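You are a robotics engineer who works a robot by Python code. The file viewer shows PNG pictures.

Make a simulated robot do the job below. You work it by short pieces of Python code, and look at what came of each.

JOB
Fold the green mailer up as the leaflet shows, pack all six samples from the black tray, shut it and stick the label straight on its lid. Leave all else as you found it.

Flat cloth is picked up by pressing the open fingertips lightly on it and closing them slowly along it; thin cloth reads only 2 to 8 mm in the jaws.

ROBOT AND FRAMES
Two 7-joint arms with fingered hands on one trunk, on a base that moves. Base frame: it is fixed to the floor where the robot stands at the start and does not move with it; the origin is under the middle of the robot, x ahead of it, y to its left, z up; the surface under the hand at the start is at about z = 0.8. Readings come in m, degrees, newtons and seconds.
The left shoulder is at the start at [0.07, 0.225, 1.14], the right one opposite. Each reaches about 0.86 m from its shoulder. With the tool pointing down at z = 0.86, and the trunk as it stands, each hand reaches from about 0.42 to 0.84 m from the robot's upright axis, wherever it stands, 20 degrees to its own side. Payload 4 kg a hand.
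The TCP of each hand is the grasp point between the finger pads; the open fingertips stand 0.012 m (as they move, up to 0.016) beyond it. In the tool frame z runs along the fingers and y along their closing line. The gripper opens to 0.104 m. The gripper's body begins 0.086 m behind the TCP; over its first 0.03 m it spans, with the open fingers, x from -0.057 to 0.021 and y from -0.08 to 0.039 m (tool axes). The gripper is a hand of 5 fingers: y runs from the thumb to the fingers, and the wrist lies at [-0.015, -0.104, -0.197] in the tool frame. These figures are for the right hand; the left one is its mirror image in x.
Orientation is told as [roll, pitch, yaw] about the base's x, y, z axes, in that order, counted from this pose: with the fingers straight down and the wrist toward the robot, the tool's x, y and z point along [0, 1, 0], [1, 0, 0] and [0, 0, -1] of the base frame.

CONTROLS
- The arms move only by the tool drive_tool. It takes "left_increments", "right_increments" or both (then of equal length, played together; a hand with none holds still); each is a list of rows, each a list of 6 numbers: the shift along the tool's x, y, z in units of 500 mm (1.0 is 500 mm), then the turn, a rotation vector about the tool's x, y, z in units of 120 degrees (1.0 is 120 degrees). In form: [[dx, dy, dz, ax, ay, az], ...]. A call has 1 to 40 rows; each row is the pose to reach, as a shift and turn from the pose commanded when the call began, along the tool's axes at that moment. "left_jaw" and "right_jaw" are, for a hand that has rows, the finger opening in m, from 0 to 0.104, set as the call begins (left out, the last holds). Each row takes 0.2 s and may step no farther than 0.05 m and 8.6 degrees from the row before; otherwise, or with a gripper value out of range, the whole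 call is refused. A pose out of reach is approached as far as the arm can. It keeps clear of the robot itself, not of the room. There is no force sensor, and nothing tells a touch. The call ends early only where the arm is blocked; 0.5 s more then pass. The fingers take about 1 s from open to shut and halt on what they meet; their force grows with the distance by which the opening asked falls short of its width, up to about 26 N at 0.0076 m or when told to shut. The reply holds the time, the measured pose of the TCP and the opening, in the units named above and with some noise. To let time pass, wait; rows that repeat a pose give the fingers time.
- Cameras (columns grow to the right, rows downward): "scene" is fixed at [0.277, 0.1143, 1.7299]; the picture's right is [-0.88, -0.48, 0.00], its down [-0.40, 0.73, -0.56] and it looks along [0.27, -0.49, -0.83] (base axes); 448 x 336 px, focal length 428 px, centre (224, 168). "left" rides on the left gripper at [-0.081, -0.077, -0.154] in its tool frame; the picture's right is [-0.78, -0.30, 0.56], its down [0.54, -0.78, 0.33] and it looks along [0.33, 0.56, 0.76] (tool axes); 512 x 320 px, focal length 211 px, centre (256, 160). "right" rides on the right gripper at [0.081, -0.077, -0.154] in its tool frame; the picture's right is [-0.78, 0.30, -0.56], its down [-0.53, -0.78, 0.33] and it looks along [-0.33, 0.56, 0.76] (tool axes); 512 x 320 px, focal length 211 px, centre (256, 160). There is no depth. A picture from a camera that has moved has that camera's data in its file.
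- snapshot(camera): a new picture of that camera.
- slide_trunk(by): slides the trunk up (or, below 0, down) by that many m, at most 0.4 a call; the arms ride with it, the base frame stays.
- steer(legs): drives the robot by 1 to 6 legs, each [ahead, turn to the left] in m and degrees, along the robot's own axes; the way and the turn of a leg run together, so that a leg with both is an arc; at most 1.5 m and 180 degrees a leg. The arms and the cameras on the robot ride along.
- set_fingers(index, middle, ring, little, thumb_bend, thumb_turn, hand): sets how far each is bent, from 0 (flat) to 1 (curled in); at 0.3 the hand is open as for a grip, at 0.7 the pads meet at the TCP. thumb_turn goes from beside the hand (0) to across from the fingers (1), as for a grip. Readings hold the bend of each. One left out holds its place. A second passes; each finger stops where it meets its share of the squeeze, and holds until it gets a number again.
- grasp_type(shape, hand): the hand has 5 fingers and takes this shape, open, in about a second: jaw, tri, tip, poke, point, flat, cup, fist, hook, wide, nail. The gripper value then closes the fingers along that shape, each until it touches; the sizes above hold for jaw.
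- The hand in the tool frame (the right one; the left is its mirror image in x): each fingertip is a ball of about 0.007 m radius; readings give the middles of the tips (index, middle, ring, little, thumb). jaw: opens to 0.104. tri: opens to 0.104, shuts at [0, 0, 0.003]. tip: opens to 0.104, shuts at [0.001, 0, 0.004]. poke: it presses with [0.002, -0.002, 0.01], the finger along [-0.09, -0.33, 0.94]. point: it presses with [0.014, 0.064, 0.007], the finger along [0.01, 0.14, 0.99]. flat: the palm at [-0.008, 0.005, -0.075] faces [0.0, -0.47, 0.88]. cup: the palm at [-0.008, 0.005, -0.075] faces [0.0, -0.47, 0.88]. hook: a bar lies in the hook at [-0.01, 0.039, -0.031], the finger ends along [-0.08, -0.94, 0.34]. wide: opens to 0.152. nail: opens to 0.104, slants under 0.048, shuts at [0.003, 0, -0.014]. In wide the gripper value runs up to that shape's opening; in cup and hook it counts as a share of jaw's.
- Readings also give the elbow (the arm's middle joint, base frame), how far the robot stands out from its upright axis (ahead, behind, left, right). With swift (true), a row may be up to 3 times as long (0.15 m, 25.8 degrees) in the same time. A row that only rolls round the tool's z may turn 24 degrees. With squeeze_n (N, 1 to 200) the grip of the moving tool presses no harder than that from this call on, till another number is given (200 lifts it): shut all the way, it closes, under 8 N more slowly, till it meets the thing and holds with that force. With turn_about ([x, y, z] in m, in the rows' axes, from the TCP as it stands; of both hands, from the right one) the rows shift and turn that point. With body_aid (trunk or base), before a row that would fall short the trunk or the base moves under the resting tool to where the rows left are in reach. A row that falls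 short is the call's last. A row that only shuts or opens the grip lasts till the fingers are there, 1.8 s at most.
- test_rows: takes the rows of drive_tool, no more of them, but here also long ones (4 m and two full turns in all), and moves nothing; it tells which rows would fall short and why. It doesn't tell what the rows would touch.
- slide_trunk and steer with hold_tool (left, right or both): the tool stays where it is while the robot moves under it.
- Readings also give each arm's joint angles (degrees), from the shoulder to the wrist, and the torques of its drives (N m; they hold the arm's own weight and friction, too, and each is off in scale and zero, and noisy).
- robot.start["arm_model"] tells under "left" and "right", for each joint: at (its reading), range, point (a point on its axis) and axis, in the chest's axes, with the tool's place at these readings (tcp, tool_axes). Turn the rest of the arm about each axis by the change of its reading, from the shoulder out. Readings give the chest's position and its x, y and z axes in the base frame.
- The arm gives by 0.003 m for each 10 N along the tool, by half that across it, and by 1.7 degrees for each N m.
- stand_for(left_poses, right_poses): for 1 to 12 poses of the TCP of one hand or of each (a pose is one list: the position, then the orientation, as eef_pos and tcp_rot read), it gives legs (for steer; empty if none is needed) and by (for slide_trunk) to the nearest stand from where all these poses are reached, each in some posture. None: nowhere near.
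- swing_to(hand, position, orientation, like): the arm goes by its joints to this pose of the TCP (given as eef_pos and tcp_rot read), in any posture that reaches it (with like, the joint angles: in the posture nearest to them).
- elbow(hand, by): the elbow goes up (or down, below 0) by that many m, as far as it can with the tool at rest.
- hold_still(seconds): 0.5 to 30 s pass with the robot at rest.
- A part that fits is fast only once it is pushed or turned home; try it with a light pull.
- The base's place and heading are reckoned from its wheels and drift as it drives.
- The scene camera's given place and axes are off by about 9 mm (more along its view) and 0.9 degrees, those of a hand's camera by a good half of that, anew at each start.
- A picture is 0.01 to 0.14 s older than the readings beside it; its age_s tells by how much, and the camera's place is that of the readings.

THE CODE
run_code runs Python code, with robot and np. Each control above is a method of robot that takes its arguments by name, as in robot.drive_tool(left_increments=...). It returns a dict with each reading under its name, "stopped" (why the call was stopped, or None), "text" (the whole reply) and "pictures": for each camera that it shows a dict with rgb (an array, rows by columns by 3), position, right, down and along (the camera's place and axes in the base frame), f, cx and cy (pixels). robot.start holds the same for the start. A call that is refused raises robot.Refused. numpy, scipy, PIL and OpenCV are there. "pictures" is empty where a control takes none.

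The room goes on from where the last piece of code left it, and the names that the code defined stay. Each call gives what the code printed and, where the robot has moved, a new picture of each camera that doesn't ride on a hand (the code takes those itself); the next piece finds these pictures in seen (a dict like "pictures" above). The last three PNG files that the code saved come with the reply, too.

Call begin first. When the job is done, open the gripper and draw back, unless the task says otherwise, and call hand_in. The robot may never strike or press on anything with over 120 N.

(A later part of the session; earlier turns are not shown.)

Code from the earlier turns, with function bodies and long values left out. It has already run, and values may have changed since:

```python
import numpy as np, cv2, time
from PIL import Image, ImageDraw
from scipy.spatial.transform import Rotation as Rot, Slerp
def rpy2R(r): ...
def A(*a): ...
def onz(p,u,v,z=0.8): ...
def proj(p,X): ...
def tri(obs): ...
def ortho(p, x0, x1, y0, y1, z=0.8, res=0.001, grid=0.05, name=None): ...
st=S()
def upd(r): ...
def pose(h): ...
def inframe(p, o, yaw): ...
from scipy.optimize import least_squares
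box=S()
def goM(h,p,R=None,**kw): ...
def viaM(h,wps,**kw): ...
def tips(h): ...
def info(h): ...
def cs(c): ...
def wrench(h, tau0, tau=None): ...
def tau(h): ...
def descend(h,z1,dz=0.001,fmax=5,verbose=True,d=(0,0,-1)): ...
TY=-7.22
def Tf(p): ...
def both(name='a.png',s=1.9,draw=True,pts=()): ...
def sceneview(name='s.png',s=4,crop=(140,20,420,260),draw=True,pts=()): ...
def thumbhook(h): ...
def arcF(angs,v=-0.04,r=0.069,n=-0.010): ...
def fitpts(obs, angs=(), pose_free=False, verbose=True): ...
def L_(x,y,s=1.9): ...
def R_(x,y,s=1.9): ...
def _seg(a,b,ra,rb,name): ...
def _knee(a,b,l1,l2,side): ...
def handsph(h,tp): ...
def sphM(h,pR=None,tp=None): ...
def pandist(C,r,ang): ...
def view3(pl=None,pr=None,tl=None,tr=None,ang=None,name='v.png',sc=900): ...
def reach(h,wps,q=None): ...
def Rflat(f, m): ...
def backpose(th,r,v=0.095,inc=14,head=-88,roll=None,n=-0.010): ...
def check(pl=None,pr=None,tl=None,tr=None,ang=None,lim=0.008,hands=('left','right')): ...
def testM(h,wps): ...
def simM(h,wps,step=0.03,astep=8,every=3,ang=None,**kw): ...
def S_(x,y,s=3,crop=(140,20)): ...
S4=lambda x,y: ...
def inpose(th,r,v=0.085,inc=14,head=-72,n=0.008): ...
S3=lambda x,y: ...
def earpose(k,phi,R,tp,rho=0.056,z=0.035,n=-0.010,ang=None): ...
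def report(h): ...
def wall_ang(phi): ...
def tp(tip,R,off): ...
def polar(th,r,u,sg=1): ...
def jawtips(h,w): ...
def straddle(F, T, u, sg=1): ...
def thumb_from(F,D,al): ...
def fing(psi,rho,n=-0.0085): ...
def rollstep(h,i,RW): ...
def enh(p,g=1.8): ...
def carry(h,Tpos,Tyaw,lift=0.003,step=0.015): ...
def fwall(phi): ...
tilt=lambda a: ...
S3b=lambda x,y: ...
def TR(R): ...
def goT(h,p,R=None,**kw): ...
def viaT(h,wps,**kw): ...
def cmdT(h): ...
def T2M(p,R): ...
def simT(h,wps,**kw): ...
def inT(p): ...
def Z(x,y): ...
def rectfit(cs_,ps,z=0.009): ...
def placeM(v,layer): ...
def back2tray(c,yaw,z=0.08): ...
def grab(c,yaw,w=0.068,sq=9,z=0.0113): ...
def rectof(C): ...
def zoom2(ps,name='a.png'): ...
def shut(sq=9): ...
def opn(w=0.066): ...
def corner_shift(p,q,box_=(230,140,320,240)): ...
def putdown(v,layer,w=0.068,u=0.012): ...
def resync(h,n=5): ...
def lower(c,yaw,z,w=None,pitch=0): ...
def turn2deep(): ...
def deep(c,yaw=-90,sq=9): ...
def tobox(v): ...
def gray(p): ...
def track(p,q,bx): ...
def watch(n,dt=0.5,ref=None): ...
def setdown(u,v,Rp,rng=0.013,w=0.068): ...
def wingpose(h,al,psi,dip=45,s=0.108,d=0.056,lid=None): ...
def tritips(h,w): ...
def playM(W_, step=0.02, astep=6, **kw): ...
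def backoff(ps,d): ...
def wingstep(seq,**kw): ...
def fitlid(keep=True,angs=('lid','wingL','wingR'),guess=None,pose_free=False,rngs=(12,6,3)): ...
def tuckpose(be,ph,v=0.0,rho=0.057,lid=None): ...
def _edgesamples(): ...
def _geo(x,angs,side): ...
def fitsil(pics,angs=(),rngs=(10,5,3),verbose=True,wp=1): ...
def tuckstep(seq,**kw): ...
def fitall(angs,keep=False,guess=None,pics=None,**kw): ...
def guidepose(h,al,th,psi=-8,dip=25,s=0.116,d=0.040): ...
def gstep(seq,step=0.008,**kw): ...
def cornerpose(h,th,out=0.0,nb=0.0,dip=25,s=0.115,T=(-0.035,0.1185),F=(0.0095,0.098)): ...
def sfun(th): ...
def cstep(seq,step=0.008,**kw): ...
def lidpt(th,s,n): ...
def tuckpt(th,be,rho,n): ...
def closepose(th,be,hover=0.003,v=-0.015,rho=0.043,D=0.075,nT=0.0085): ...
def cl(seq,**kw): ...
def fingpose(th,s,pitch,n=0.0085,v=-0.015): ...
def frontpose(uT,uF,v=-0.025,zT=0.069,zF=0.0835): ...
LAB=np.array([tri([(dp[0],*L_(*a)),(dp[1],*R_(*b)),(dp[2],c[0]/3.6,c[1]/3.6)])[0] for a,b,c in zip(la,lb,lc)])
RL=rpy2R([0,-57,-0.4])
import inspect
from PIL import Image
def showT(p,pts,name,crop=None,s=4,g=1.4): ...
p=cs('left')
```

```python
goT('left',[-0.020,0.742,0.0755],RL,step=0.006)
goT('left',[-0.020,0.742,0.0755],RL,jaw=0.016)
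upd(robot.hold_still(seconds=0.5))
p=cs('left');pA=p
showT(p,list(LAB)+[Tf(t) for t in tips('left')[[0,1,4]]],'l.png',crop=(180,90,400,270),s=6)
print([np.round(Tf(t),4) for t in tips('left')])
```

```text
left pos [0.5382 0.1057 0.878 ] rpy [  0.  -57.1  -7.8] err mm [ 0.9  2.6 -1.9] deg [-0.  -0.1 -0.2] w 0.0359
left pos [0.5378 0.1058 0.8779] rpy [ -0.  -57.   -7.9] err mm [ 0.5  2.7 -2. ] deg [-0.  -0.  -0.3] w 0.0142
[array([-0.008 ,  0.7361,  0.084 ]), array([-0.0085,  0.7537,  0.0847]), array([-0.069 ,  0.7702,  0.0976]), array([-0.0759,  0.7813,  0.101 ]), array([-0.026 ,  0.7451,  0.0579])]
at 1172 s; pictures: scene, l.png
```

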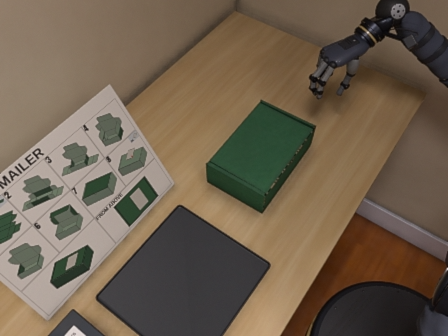

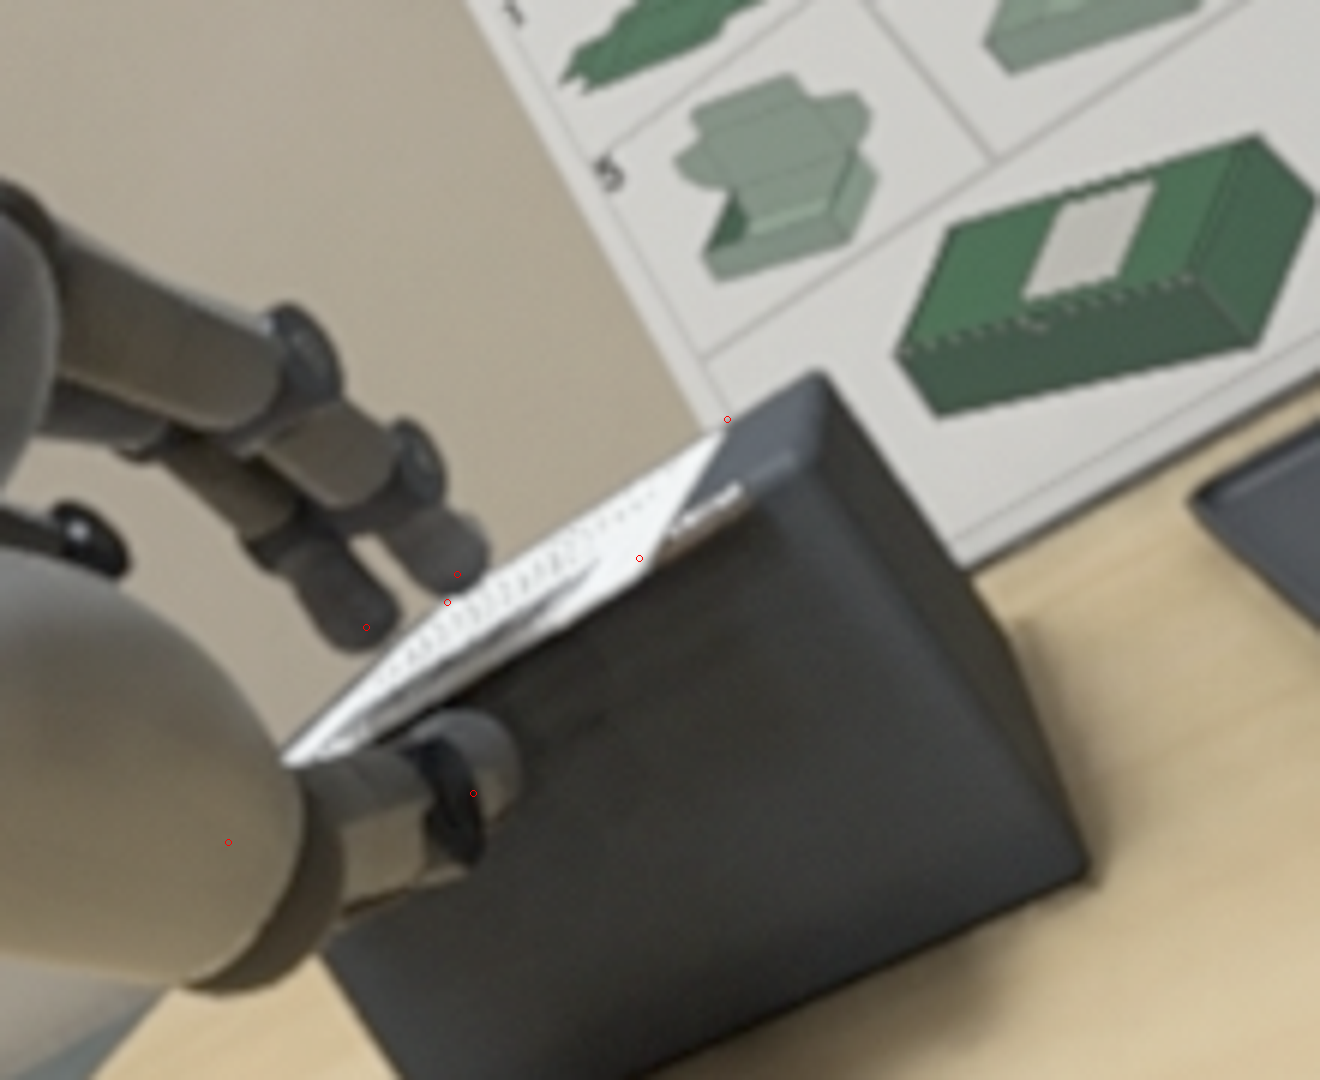

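```python
info('left')
print(robot.start['arm_model']['left'].keys() if isinstance(robot.start['arm_model']['left'],dict) else '')
am=robot.start['arm_model']['left']
print([j['range'] for j in am['joints']] if 'joints' in am else am)
print(st.r['text'])
```

```text
left q [-10.  24.  55.  79. 116. -44. -91.] elbowM [-0.4753  0.4296  0.1011] tcpM [-0.0273  0.6195  0.0735]
dict_keys(['at', 'range', 'point', 'axis', 'slides', 'tcp', 'tool_axes'])
{'at': [111.7, 13.47, -85.48, 99.21, -104.6, 93.18, -95.27], 'range': [[-66.0, 170.0], [-23.0, 147.0], [-147.0, 147.0], [2.0, 144.0], [-164.0, 164.0], [-115.0, 115.0], [-172.0, 172.0]], 'point': [[0.0698, 0.1552, 0.0001], [0.0698, 0.2252, 0.0], [0.1593, 0.2482, 0.0356], [0.3717, 0.2827, 0.1219], [0.3941, 0.1855, 0.1394], [0.4024, -0.024, 0.1604], [0.4355, -0.0241, 0.1165]], 'axis': [[0.0, -1.0, 0.0002], [-0.3698, 0.0001, 0.9291], [-0.9035, -0.233, -0.3596], [0.3857, -0.0768, -0.9194], [-0.0395, 0.9942, -0.0997], [0.7948, 0.0917, 0.5999], [-0.6025, 0.0002, 0.7981]], 'slides': [False, False, False, False, False, False, False], 'tcp': [0.507, -0.0391, -0.0367], 'tool_axes': [[0.0002, 1.0, -0.0001], [1.0, -0.0002, 0.0009], [0.0009, -0.0001, -1.0]]}
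time_s: 1172.2
left_eef_pos: [0.5378, 0.1058, 0.8779]
left_tcp_rot: [0.0, -57.0, -7.9]
left_gripper_width: 0.0142
left_shape: tri
left_bend: [0.63, 0.64, 0.95, 0.96, 0.65, 1.0]
left_fingertips: [[-0.0085, 0.0153, 0.0043], [0.0091, 0.0155, 0.0033], [0.0249, -0.0067, -0.0546], [0.0359, -0.0077, -0.0624], [0.0003, -0.0164, 0.0033]]
left_joint angles: [-10.3, 23.8, 54.7, 78.6, 115.6, -44.1, -91.0]
left_joint torques: [4.42, 16.8, 3.77, 6.07, 1.17, -0.1, -0.08]
left_elbow: [0.0728, -0.0376, 0.9055]
right_eef_pos: [0.4019, -0.6656, 0.9753]
right_tcp_rot: [10.0, -14.8, 48.1]
right_gripper_width: 0.0503
right_shape: tri
right_bend: [0.51, 0.51, 0.95, 0.96, 0.51, 1.0]
right_fingertips: [[0.0088, 0.0318, 0.0042], [-0.0097, 0.0318, 0.0033], [-0.0248, -0.0072, -0.0549], [-0.0361, -0.0078, -0.0627], [0.0, -0.0328, 0.0027]]
right_joint angles: [38.4, 28.5, -19.6, 96.4, 80.6, -84.8, -29.9]
right_joint torques: [14.54, 3.0, 4.81, 4.65, 0.73, 0.68, -0.18]
right_elbow: [0.0714, -0.8254, 0.9784]
trunk travel left (down, up): [-0.693, 0.247]
robot x, y, heading: [-0.0715, -0.3815, -17.9]
stands out: [0.606, 0.27, 0.705, 0.451]
chest position: [-0.0689, -0.3845, 1.1977]
chest axes: [[0.9508, -0.3098, -0.0001], [0.3098, 0.9508, -0.0001], [0.0001, 0.0001, 1.0]]
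at 1172 s; pictures: none, as the robot has not moved
```

```python
goT('left',[-0.020,0.740,0.077],RL,step=0.006)
print(Tf(pose('left')[0]))
shut(7)
p=cs('left');pB=p
showT(p,list(LAB)+[Tf(t) for t in tips('left')[[0,1,4]]],'l.png',crop=(180,90,400,270),s=6)
print([np.round(Tf(t),4) for t in tips('left')]); print(st.r['left_fingertips'])
```

```text
left pos [0.5367 0.1038 0.8809] rpy [ -0.  -57.   -7.9] err mm [-0.4  2.7 -0.5] deg [-0.  -0.  -0.3] w 0.0142
[-0.0207  0.7426  0.0765]
shut 0.0037
[array([-0.0139,  0.732 ,  0.0797]), array([-0.0147,  0.7503,  0.0796]), array([-0.0765,  0.7665,  0.1049]), array([-0.0794,  0.7779,  0.1076]), array([-0.0239,  0.7419,  0.0677])]
[[-0.0091, 0.0057, 0.0035], [0.0092, 0.0051, 0.0027], [0.0246, -0.0072, -0.0631], [0.036, -0.0066, -0.0671], [0.0007, -0.0099, 0.0015]]
at 1174 s; pictures: scene, l.png
```

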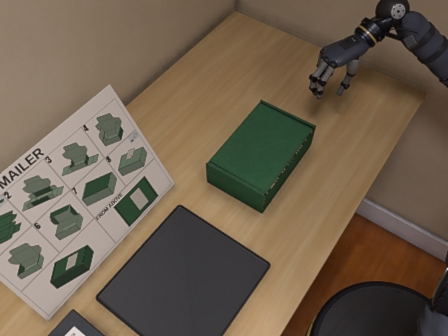

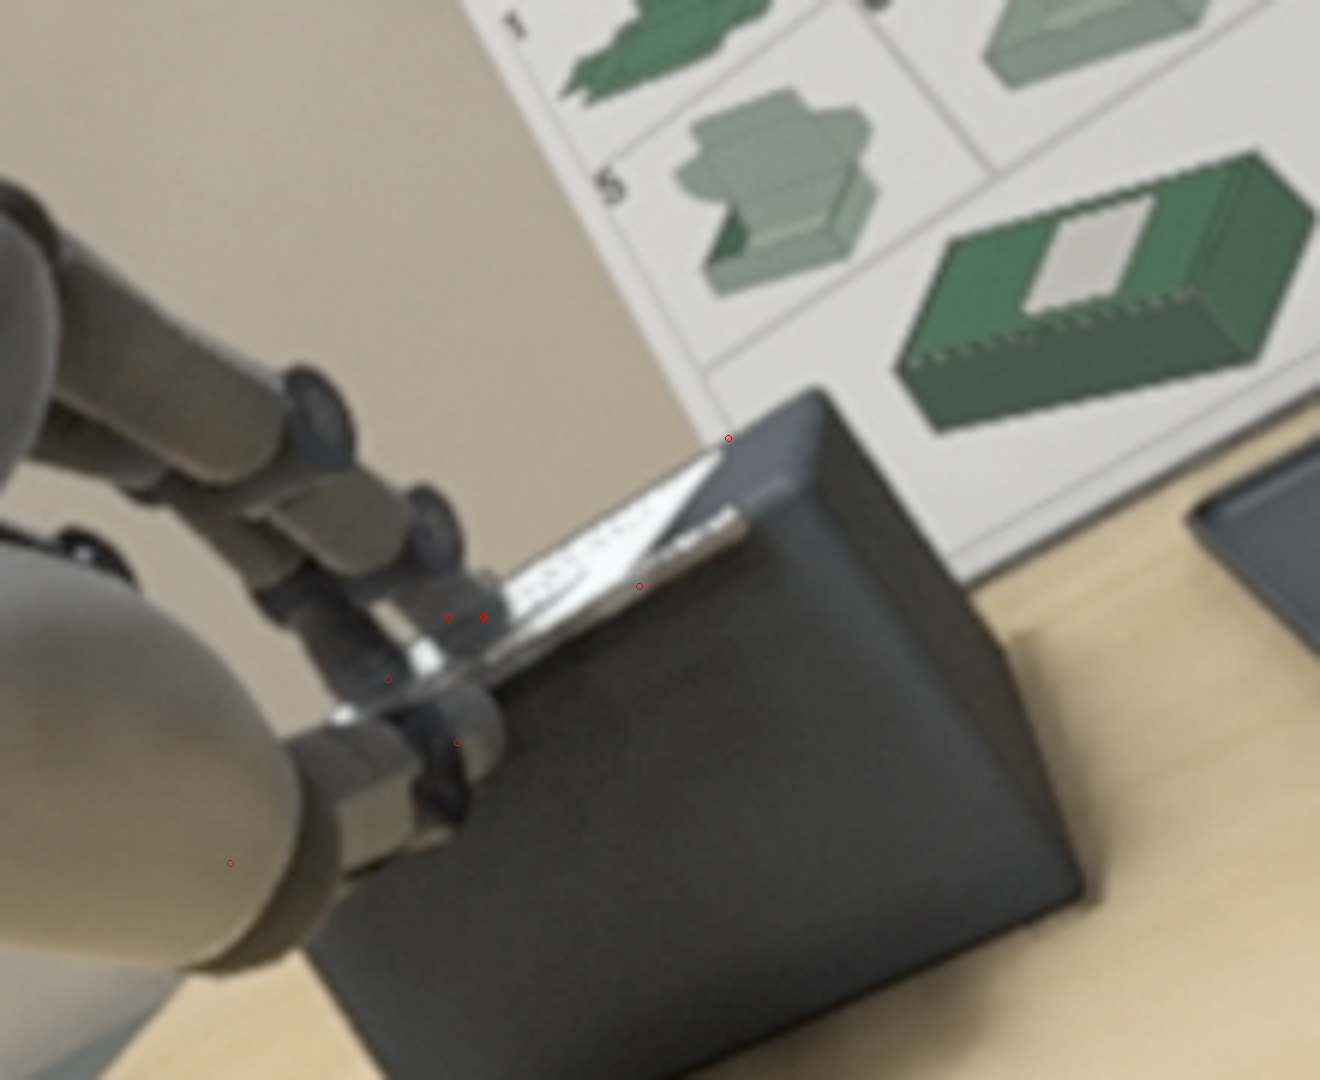

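```python
t0=tau('left')
for dz,du in [(0.004,0.0003),(0.008,0.001),(0.012,0.0025)]:
    goT('left',[-0.020+du,0.740,0.077+dz],RL,step=0.002,quiet=True)
    print(np.round(Tf(pose('left')[0]),4),st.r['left_gripper_width'],np.round(wrench('left',t0),1))
p=cs('left');pC=p
showT(p,[],'l.png',crop=(180,90,400,270),s=6)
print(st.r['left_fingertips'])
```

```text
[-0.0209  0.7417  0.0806] 0.0033 [ 1.7 -0.4 -0.4]
[-0.0198  0.7412  0.085 ] 0.0003 [ 2.1  0.4 -1. ]
[-0.0181  0.7413  0.0886] 0.0001 [ 0.2 -0.3 -0.3]
[[-0.0095, 0.0037, 0.0046], [0.0094, 0.004, 0.0031], [0.0253, -0.0048, -0.0646], [0.0371, -0.0063, -0.0693], [-0.0004, -0.0099, 0.003]]
at 1177 s; pictures: scene, l.png
```

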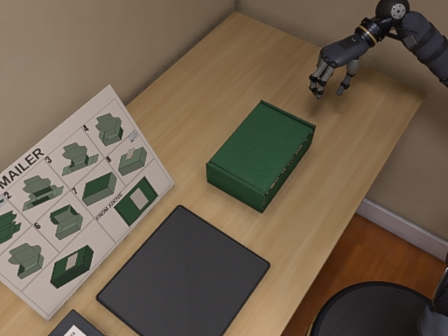

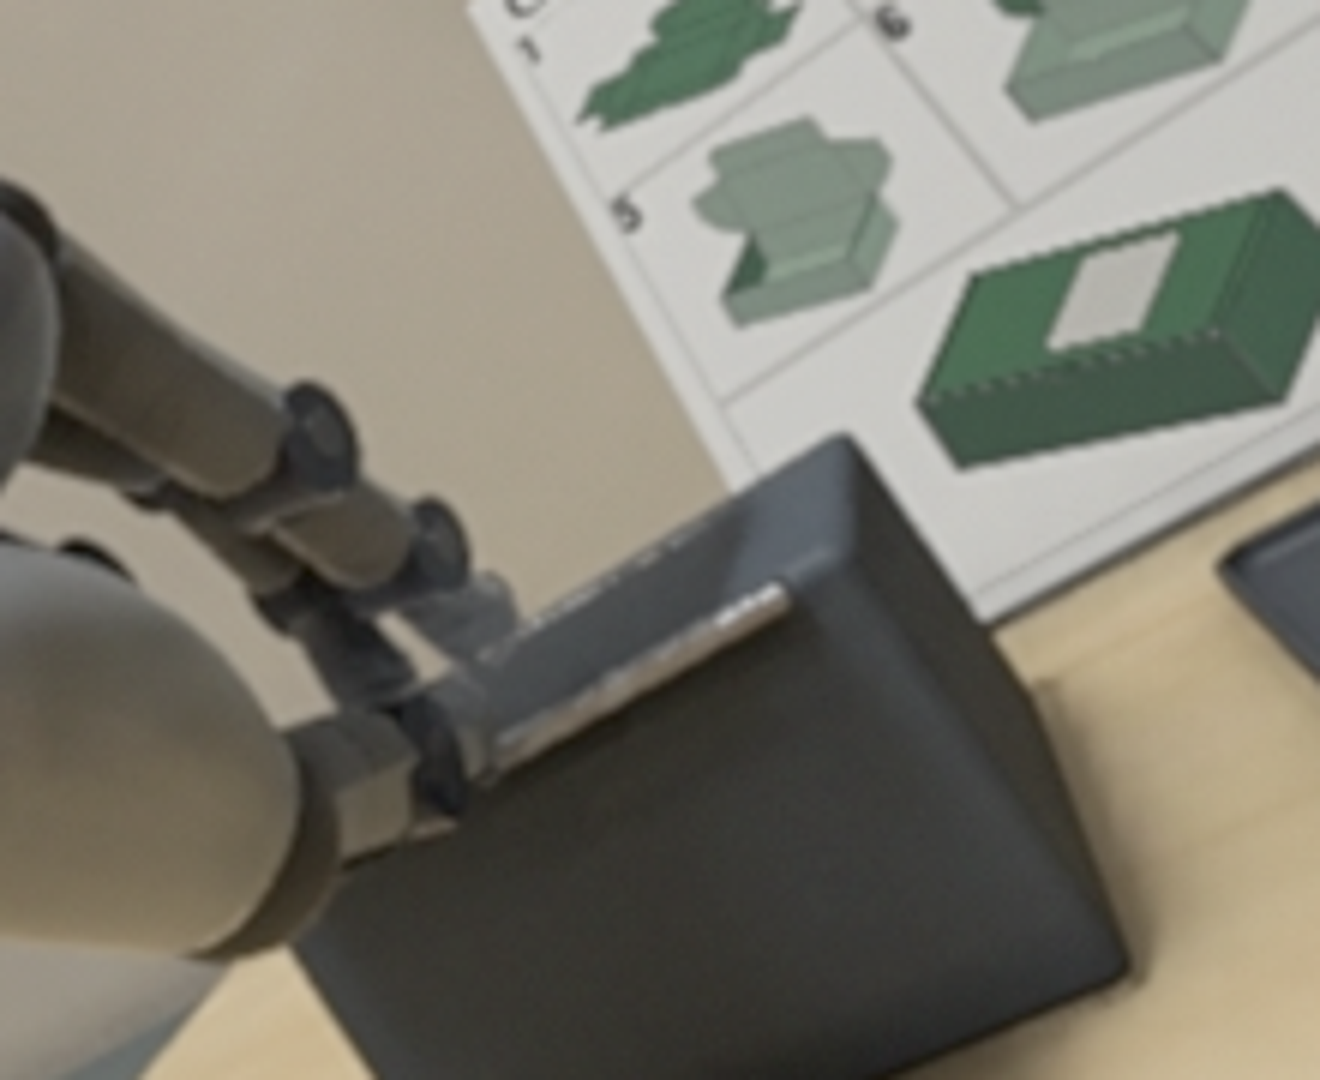

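```python
ps=cs('scene')
a=showT(ps,[],None,crop=(30,290,130,336),s=8)
b=showT(pC,[],None,crop=(220,150,330,220),s=12,g=1.8)
im=Image.new('RGB',(1320,840+368));im.paste(b,(0,0));im.paste(a,(0,840));im.save('l.png')
print(inT(pC)['position'])
```

```text
[-0.1872  0.6571  0.1083]
at 1177 s; pictures: l.png
```

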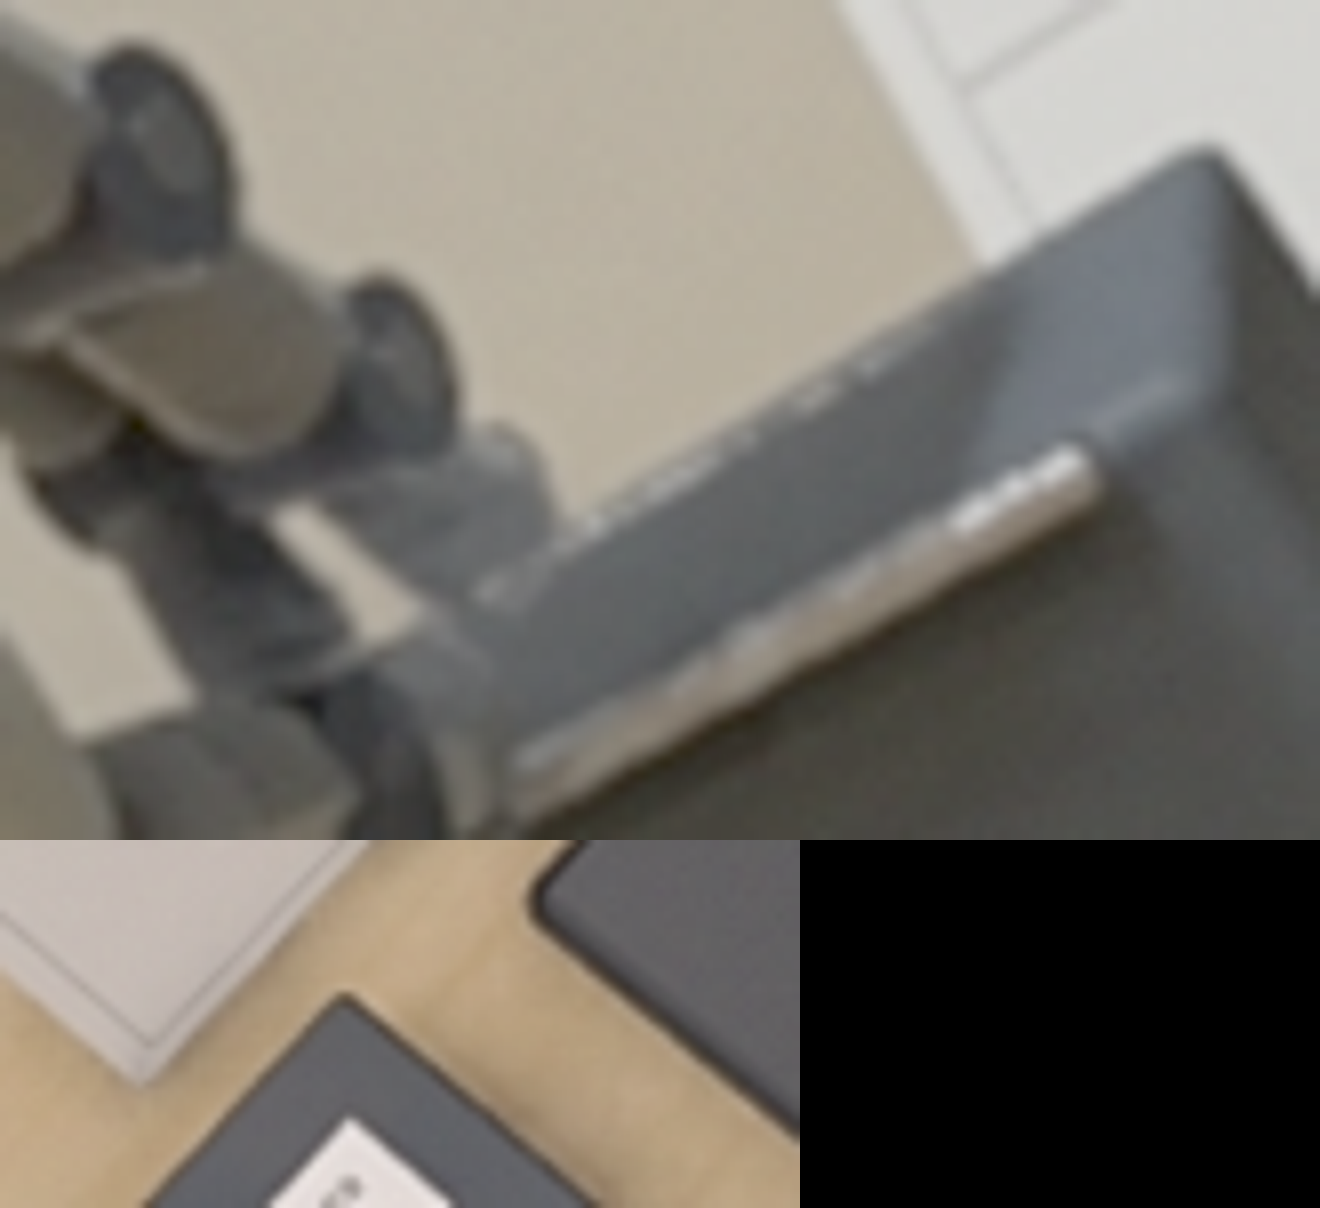

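```python
for dz,du in [(0.020,0.004),(0.028,0.006),(0.037,0.009)]:
    goT('left',[-0.020+du,0.740,0.077+dz],RL,step=0.003,quiet=True)
    print(np.round(Tf(pose('left')[0]),4),st.r['left_gripper_width'],np.round(wrench('left',t0),1))
p=cs('left');pD=p
ps=cs('scene')
a=showT(ps,[],None,crop=(30,290,130,336),s=8)
b=showT(pD,[],None,crop=(190,130,410,270),s=6,g=1.6)
im=Image.new('RGB',(1320,840+368));im.paste(b,(0,0));im.paste(a,(0,840));im.save('l.png')
print(st.r['left_fingertips'])
```

```text
[-0.0172  0.7415  0.0977] 0.0 [ 2.7 -0.8 -1.4]
[-0.0159  0.7411  0.104 ] 0.0 [ 1.8 -0.1 -2.1]
[-0.0115  0.7414  0.1127] 0.0 [ 3. -1. -2.]
[[-0.0093, 0.002, 0.0025], [0.0091, 0.0029, 0.003], [0.0253, -0.0048, -0.0646], [0.0371, -0.0063, -0.0693], [-0.0003, -0.0076, 0.0034]]
at 1180 s; pictures: scene, l.png
```

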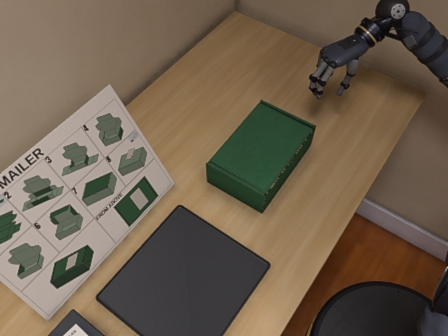

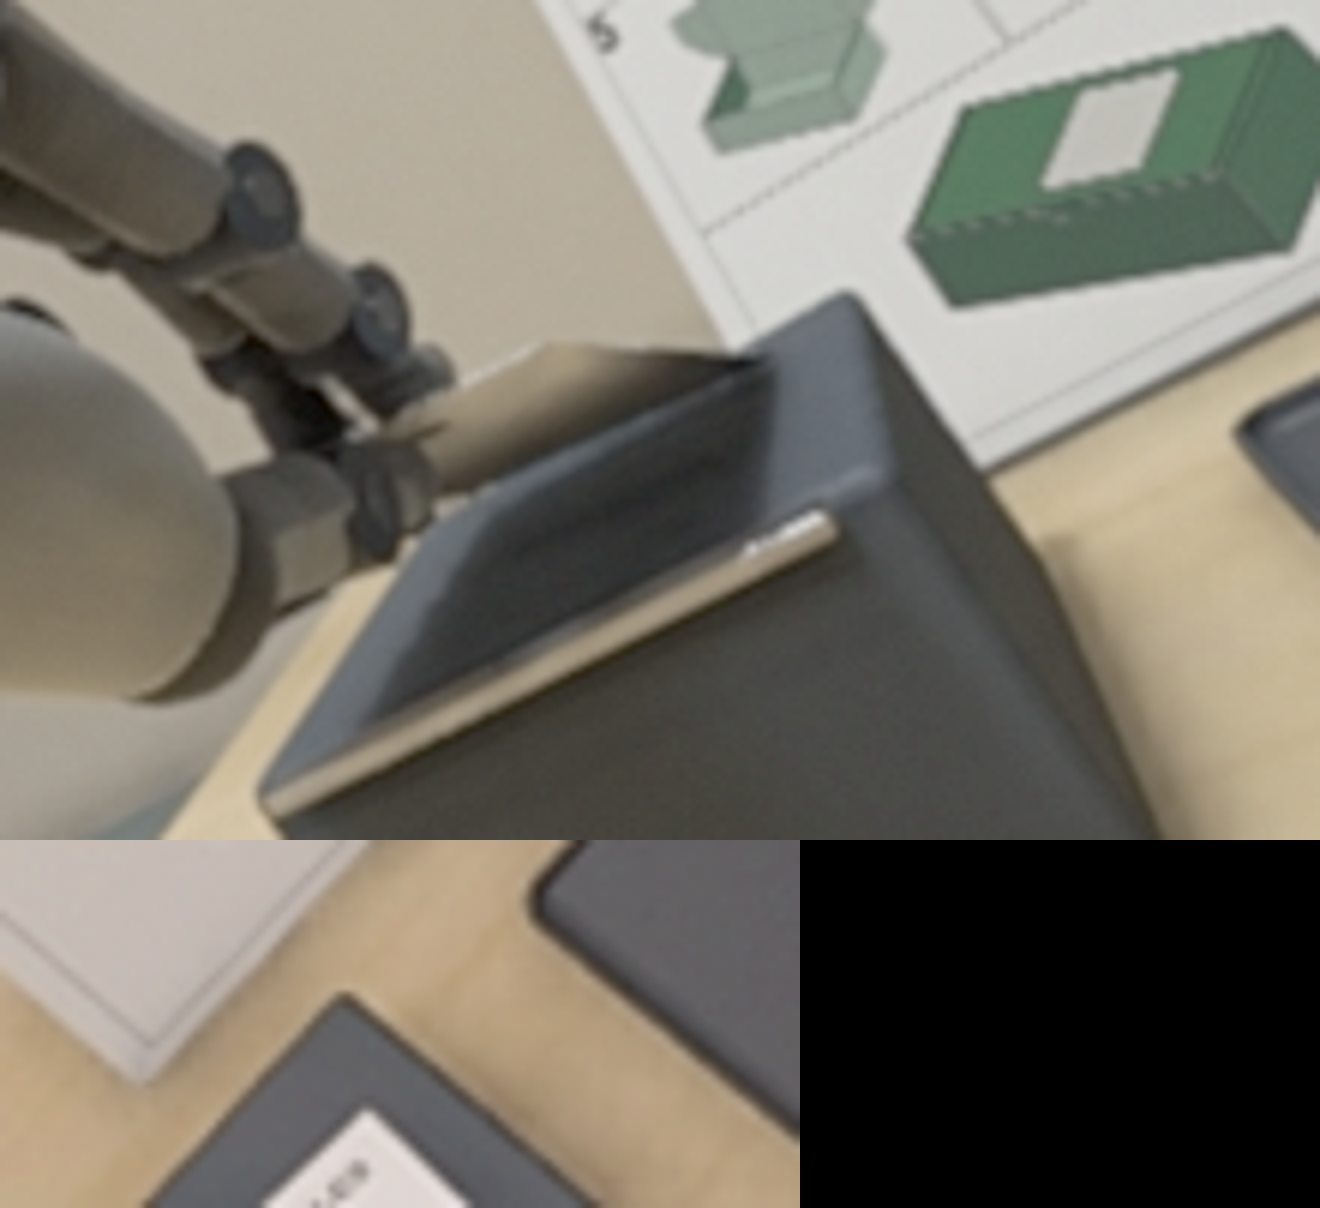

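```python
for dz,du in [(0.052,0.009),(0.070,0.009),(0.090,0.009)]:
    goT('left',[-0.020+du,0.740,0.077+dz],RL,step=0.005,quiet=True)
    print(np.round(Tf(pose('left')[0]),4),st.r['left_gripper_width'],np.round(wrench('left',t0),1))
p=cs('left');pE=p
ps=cs('scene')
a=showT(ps,[],None,crop=(30,290,130,336),s=8)
b=showT(pE,[],None,crop=(190,130,410,270),s=6,g=1.6)
im=Image.new('RGB',(1320,840+368));im.paste(b,(0,0));im.paste(a,(0,840));im.save('l.png')
print(st.r['left_fingertips'])
```

```text
[-0.0114  0.7408  0.1268] 0.0 [ 3.1 -1.2 -2.5]
[-0.0116  0.7418  0.147 ] 0.0 [ 4.1 -1.8 -2.3]
[-0.0125  0.7431  0.1663] 0.0 [ 6.8 -1.5 -3.2]
[[-0.0089, 0.0009, 0.0031], [0.0091, 0.0029, 0.003], [0.0253, -0.0048, -0.0646], [0.0371, -0.0063, -0.0693], [-0.0003, -0.0076, 0.0034]]
at 1184 s; pictures: scene, l.png
```

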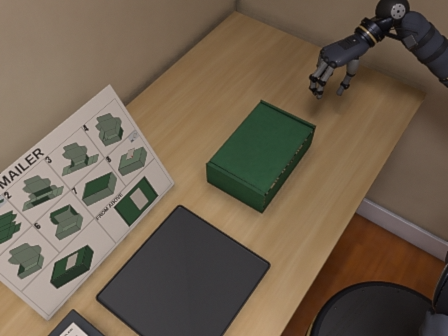

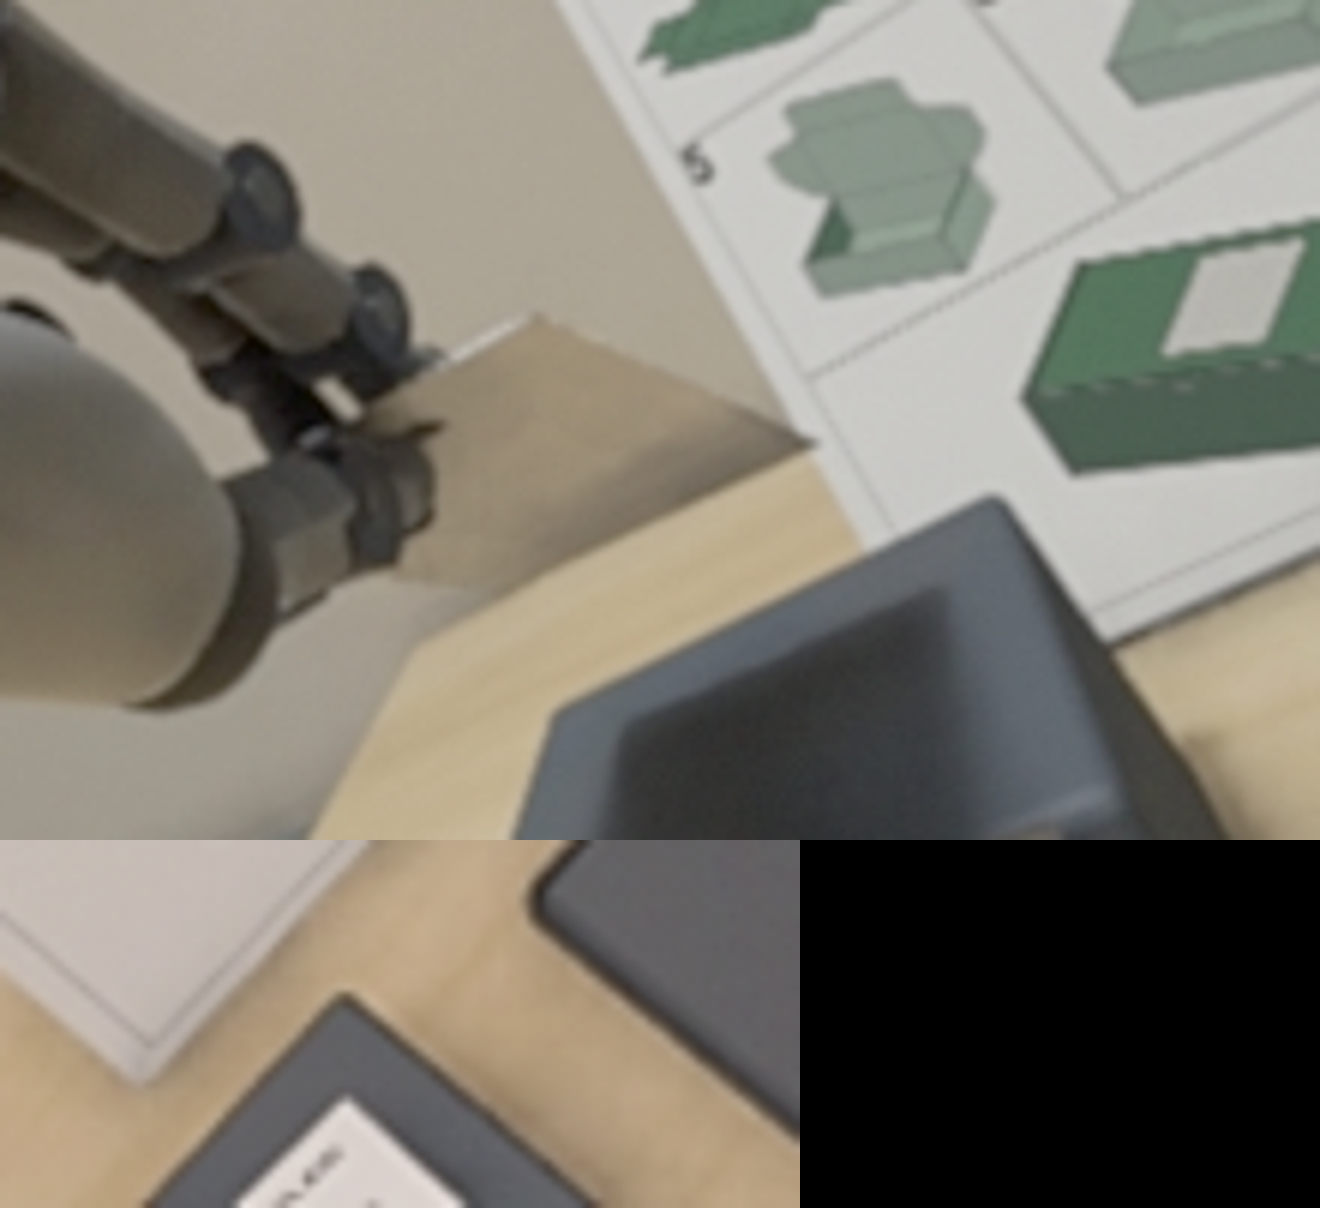

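```python
print(box.o,box.yaw,TY)
def RLp(pit,yaw=0,roll=0): return rpy2R([roll,pit,yaw])
w1=T2M(A([-0.03,0.66,0.19]),RLp(-55)); 
wps=[w1,(A([-0.05,0.25,0.19]),RLp(-52)),(A([-0.05,-0.019,0.19]),RLp(-52)),(A([-0.04,-0.019,0.12]),RLp(-52)),(A([-0.04,-0.019,0.10]),RLp(-60))]
simM('left',wps,every=2)
testM('left',wps)
```

```text
[ 0.502  -0.5133  0.8044] -5.83356116394109 -7.22
Traceback (most recent call last):
  File "code210", line 5, in <module>
    simM('left',wps,every=2)
    ~~~~^^^^^^^^^^^^^^^^^^^^
ValueError: matmul: Input operand 1 has a mismatch in its core dimension 0, with gufunc signature (n?,k),(k,m?)->(n?,m?) (size 1 is different from 3)
at 1184 s; pictures: none, as the robot has not moved
```

```python
def showT(p,pts,name,crop=None,s=4,g=1.4,frame='T'):
    q=inT(p) if frame=='T' else inframe(p,box.o,box.yaw)
    a=(255*(np.asarray(p['rgb'])/255.)**(1/g)).astype(np.uint8); im=Image.fromarray(a)
    if crop is None: crop=(0,0,im.width,im.height)
    im=im.crop(crop).resize((int((crop[2]-crop[0])*s),int((crop[3]-crop[1])*s)),Image.BICUBIC); d=ImageDraw.Draw(im)
    for X in pts:
        u,v=np.ravel(proj(q,np.array(X,float)))[:2]; x=(u-crop[0])*s; y=(v-crop[1])*s
        d.ellipse([x-3,y-3,x+3,y+3],outline=(255,0,0))
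    if name: im.save(name)
    return im
w1=T2M(A(-0.03,0.66,0.19),RLp(-55)); 
wps=[w1,(A(-0.05,0.25,0.19),RLp(-52)),(A(-0.05,-0.019,0.19),RLp(-52)),(A(-0.04,-0.019,0.12),RLp(-52)),(A(-0.04,-0.019,0.10),RLp(-60))]
simM('left',wps,every=2)
print(testM('left',wps))
print(box.ang)
```

```text
0 [-22.  30.  51.  99. 106. -29. -64.]  [-0.51  0.58  0.13] LR 620(cam,iT)
2 [-33.  32.  47. 112.  92. -16. -44.]  [-0.55  0.6   0.16] LR 571(cam,iT)
4 [-28.  26.  43. 122.  62. -20. -21.]  [-0.54  0.56  0.13] LR 516(cam,iT)
6 [-21.  15.  39. 129.  47. -28. -17.]  [-0.53  0.5   0.09] LR 461(cam,iT)
8 [-17.   5.  32. 135.  34. -34. -16.]  [-0.52  0.44  0.07] LR 407(cam,iT)
10 [-14.  -5.  25. 139.  23. -37. -18.]  [-0.51  0.38  0.07] LR 354(cam,iT)
12 [-13. -16.  16. 140.  11. -36. -21.]  [-0.52  0.31  0.08] LR 303(cam,iT)
14 [-14. -20.   3. 138.  -8. -32. -12.]  [-0.53  0.29  0.09] LR 253(cam,iT)
16 [-14. -20. -10. 134. -33. -31.   7.]  [-0.53  0.29  0.09] LR 206(cam,i2)
18 [-12. -20. -20. 128. -54. -34.  24.]  [-0.52  0.28  0.09] LR 165(cam,i2)
20 [ -7. -20. -29. 120. -69. -41.  37.]  [-0.49  0.27  0.09] LR 117(i2,m1)
22 [ -5. -19. -32. 112. -76. -43.  48.]  [-0.48  0.28  0.08] LR 88(i1,m1)
24 [ -5. -16. -30. 106. -83. -41.  60.]  [-0.48  0.29  0.08] LR 84(palm,iT)
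25 [  -4.  -11.  -32.   99. -101.  -42.   82.]  [-0.47  0.32  0.07] LR 84(palm,iT) | l-front:t1-1 | l-lid:t1+5,t2+6,tT+7
every row is in reach
{'front': 88.9, 'back': 93.3, 'lid': 90, 'feL': 90, 'beL': 90, 'sideL': 90, 'stripL': 90, 'inL': 90, 'feR': 90, 'beR': 90, 'sideR': 90, 'stripR': 90, 'inR': 90, 'wingL': 94, 'wingR': 94, 'tuck': 90}
at 1184 s; pictures: scene
```

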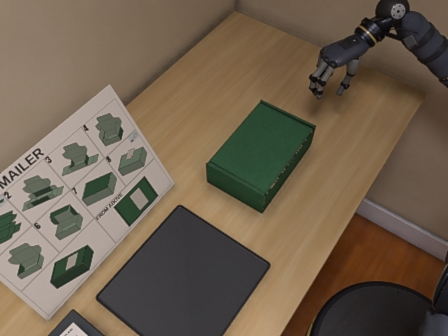

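```python
viaT('left',[(A(-0.02,0.72,0.185),RLp(-54)),(A(-0.02,0.50,0.185),RLp(-50))],step=0.012,astep=3)
info('left');print(st.r['left_fingertips'])
p=cs('left');pF=p
ps=cs('scene')
a=showT(ps,[],None,crop=(90,190,250,336),s=5)
b=showT(pF,[],None,crop=(190,130,410,270),s=5,g=1.6)
im=Image.new('RGB',(1900,730));im.paste(b,(0,0));im.paste(a,(1100,0));im.save('l.png')
```

```text
left pos [ 0.5052 -0.1366  0.9887] rpy [ -0.1 -50.3  -7.5] err mm [-1.7  0.4 -0.7] deg [-0.1 -0.3 -0.4] w 0.0
left q [-17.  11.  33. 133.  34. -36. -10.] elbowM [-0.5203  0.3656  0.0835] tcpM [-0.0351  0.375   0.1843]
[[-0.0077, 0.0, 0.0044], [0.0091, 0.0022, 0.0035], [0.0253, -0.0048, -0.0646], [0.0371, -0.0063, -0.0693], [-0.0003, -0.0076, 0.0034]]
at 1189 s; pictures: scene, l.png
```

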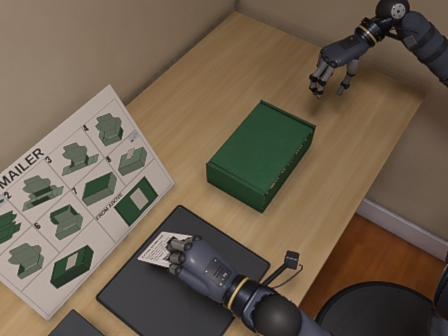

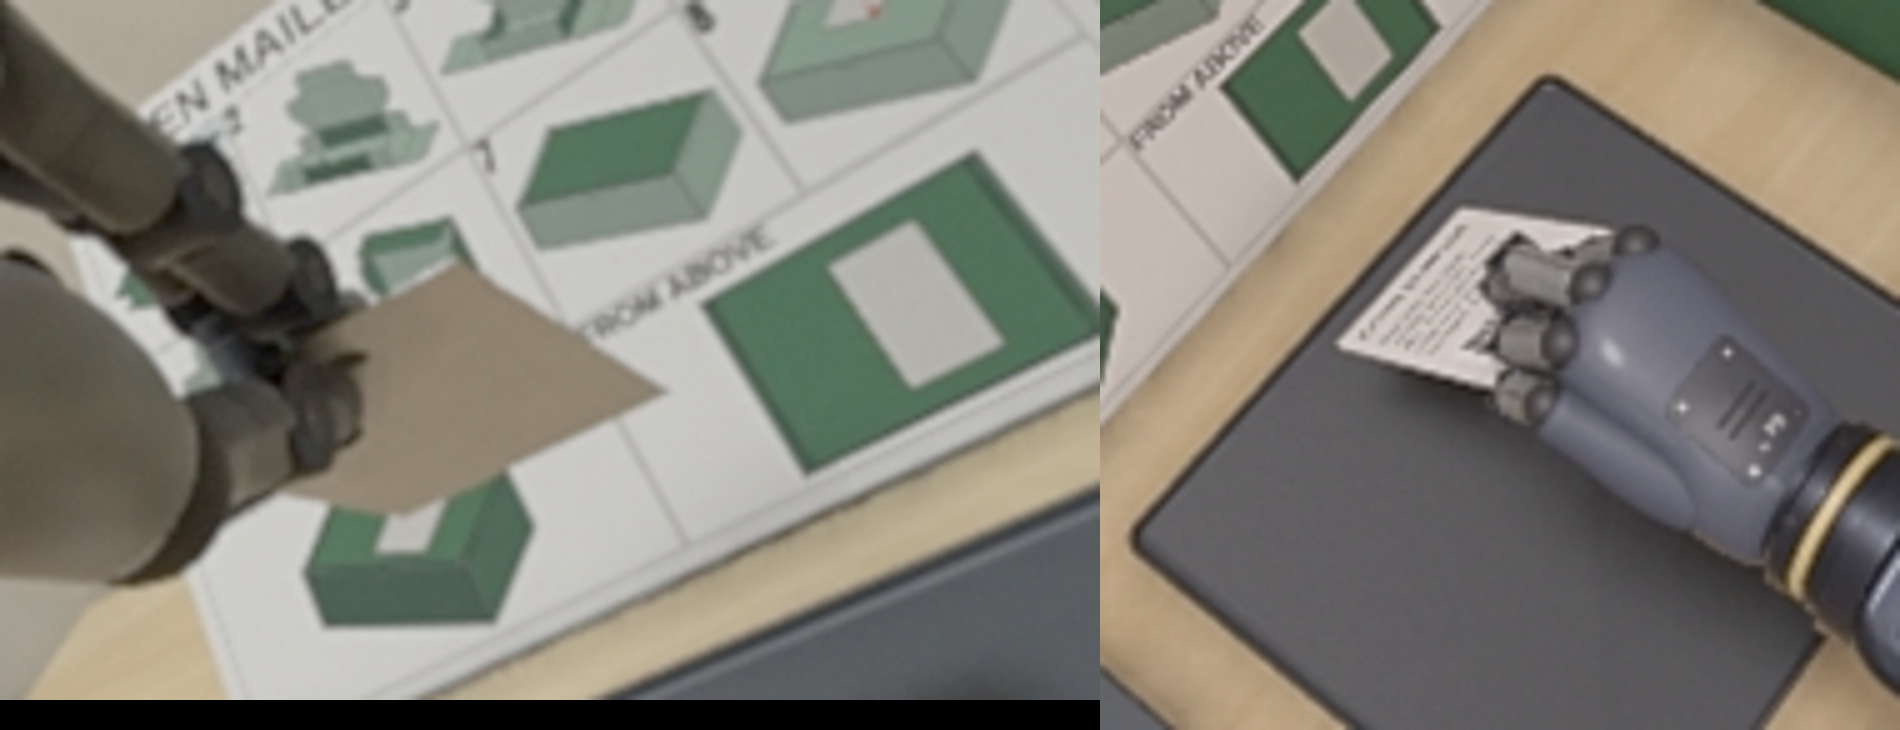

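```python
LL_,LW_=0.114,0.077
def labcorn(x):
    R=Rot.from_rotvec(x[3:6]).as_matrix()
    c=np.array([[-LW_/2,0,0],[-LW_/2,0,LL_],[LW_/2,0,LL_],[LW_/2,0,0]]) # nearR, farR, farL, nearL (tool x = left)
    return x[:3]+c@R.T
def fitlab(obs,x0=None):
    # obs: (pic, toolpose(world), corner idx, u, v, weight)
    def f(x):
        C=labcorn(x);r=[]
        for pic,(pp,RR_),k,u,v,w in obs:
            r+=list(w*(np.ravel(proj(pic,pp+RR_@C[k]))-[u,v]))
        return np.array(r)
    s=least_squares(f,np.array([0,-0.003,-0.012,0,0,0]) if x0 is None else x0,x_scale=[.01]*3+[.1]*3)
    print('res',np.round(s.fun,2));print('near-edge mid',np.round(s.x[:3],4),'rot',np.round(np.degrees(s.x[3:]),1));return s.x
PF=pose('left')
obs=[(pF,PF,0,190+465/5,130+260/5,1),(pF,PF,1,190+668/5,130+391/5,1),(pF,PF,2,190+405/5,130+513/5,1),
     (ps,PF,1,90+(1458-1100)/5,190+207/5,1),(ps,PF,2,90+(1336-1100)/5,190+345/5,1)]
xl=fitlab(obs)
print(np.round(labcorn(xl),4))
print(np.round(Tf(PF[0]+labcorn(xl)@PF[1].T),4))
fitlab(obs[:3])
```

```text
res [ 0.01 -0.    0.53 -0.49 -0.3   0.16  0.21  0.35 -0.53  0.3 ]
near-edge mid [ 0.0006 -0.0018 -0.0119] rot [0.5 2.3 2.1]
[[-0.0379 -0.0032 -0.0103]
 [-0.0332 -0.0041  0.1036]
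 [ 0.0437 -0.0012  0.1005]
 [ 0.039  -0.0004 -0.0134]]
[[-0.032   0.4623  0.1884]
 [ 0.0552  0.4664  0.115 ]
 [ 0.0551  0.5432  0.1191]
 [-0.0321  0.5392  0.1926]]
res [0. 0. 0. 0. 0. 0.]
near-edge mid [ 0.0021  0.0006 -0.0073] rot [1.1 2.4 2.3]
at 1189 s; pictures: none, as the robot has not moved
```

```python
viaM('left',[(A(-0.03,0.25,0.185),RLp(-50)),(A(-0.025,-0.019,0.18),RLp(-50))],step=0.012,astep=3)
info('left');print(st.r['left_fingertips'])
both('a.png')
st.ps=cs('scene')
sceneview('s.png',s=6,crop=(190,70,370,230))
```

```text
left pos [ 0.4736 -0.5287  0.9861] rpy [  0.2 -50.2  -6. ] err mm [-1.6  0.9  1.7] deg [ 0.1 -0.2 -0. ] w 0.0
left q [ 11.  -4. -41. 112. -62. -64.  51.] elbowM [-0.3967  0.2231  0.0732] tcpM [-0.0266 -0.0182  0.1817]
[[-0.0083, 0.0018, 0.0043], [0.0088, 0.0023, 0.0011], [0.0253, -0.0048, -0.0646], [0.0371, -0.0063, -0.0693], [-0.0003, -0.0076, 0.0034]]
at 1196 s; pictures: scene, a.png, s.png
```

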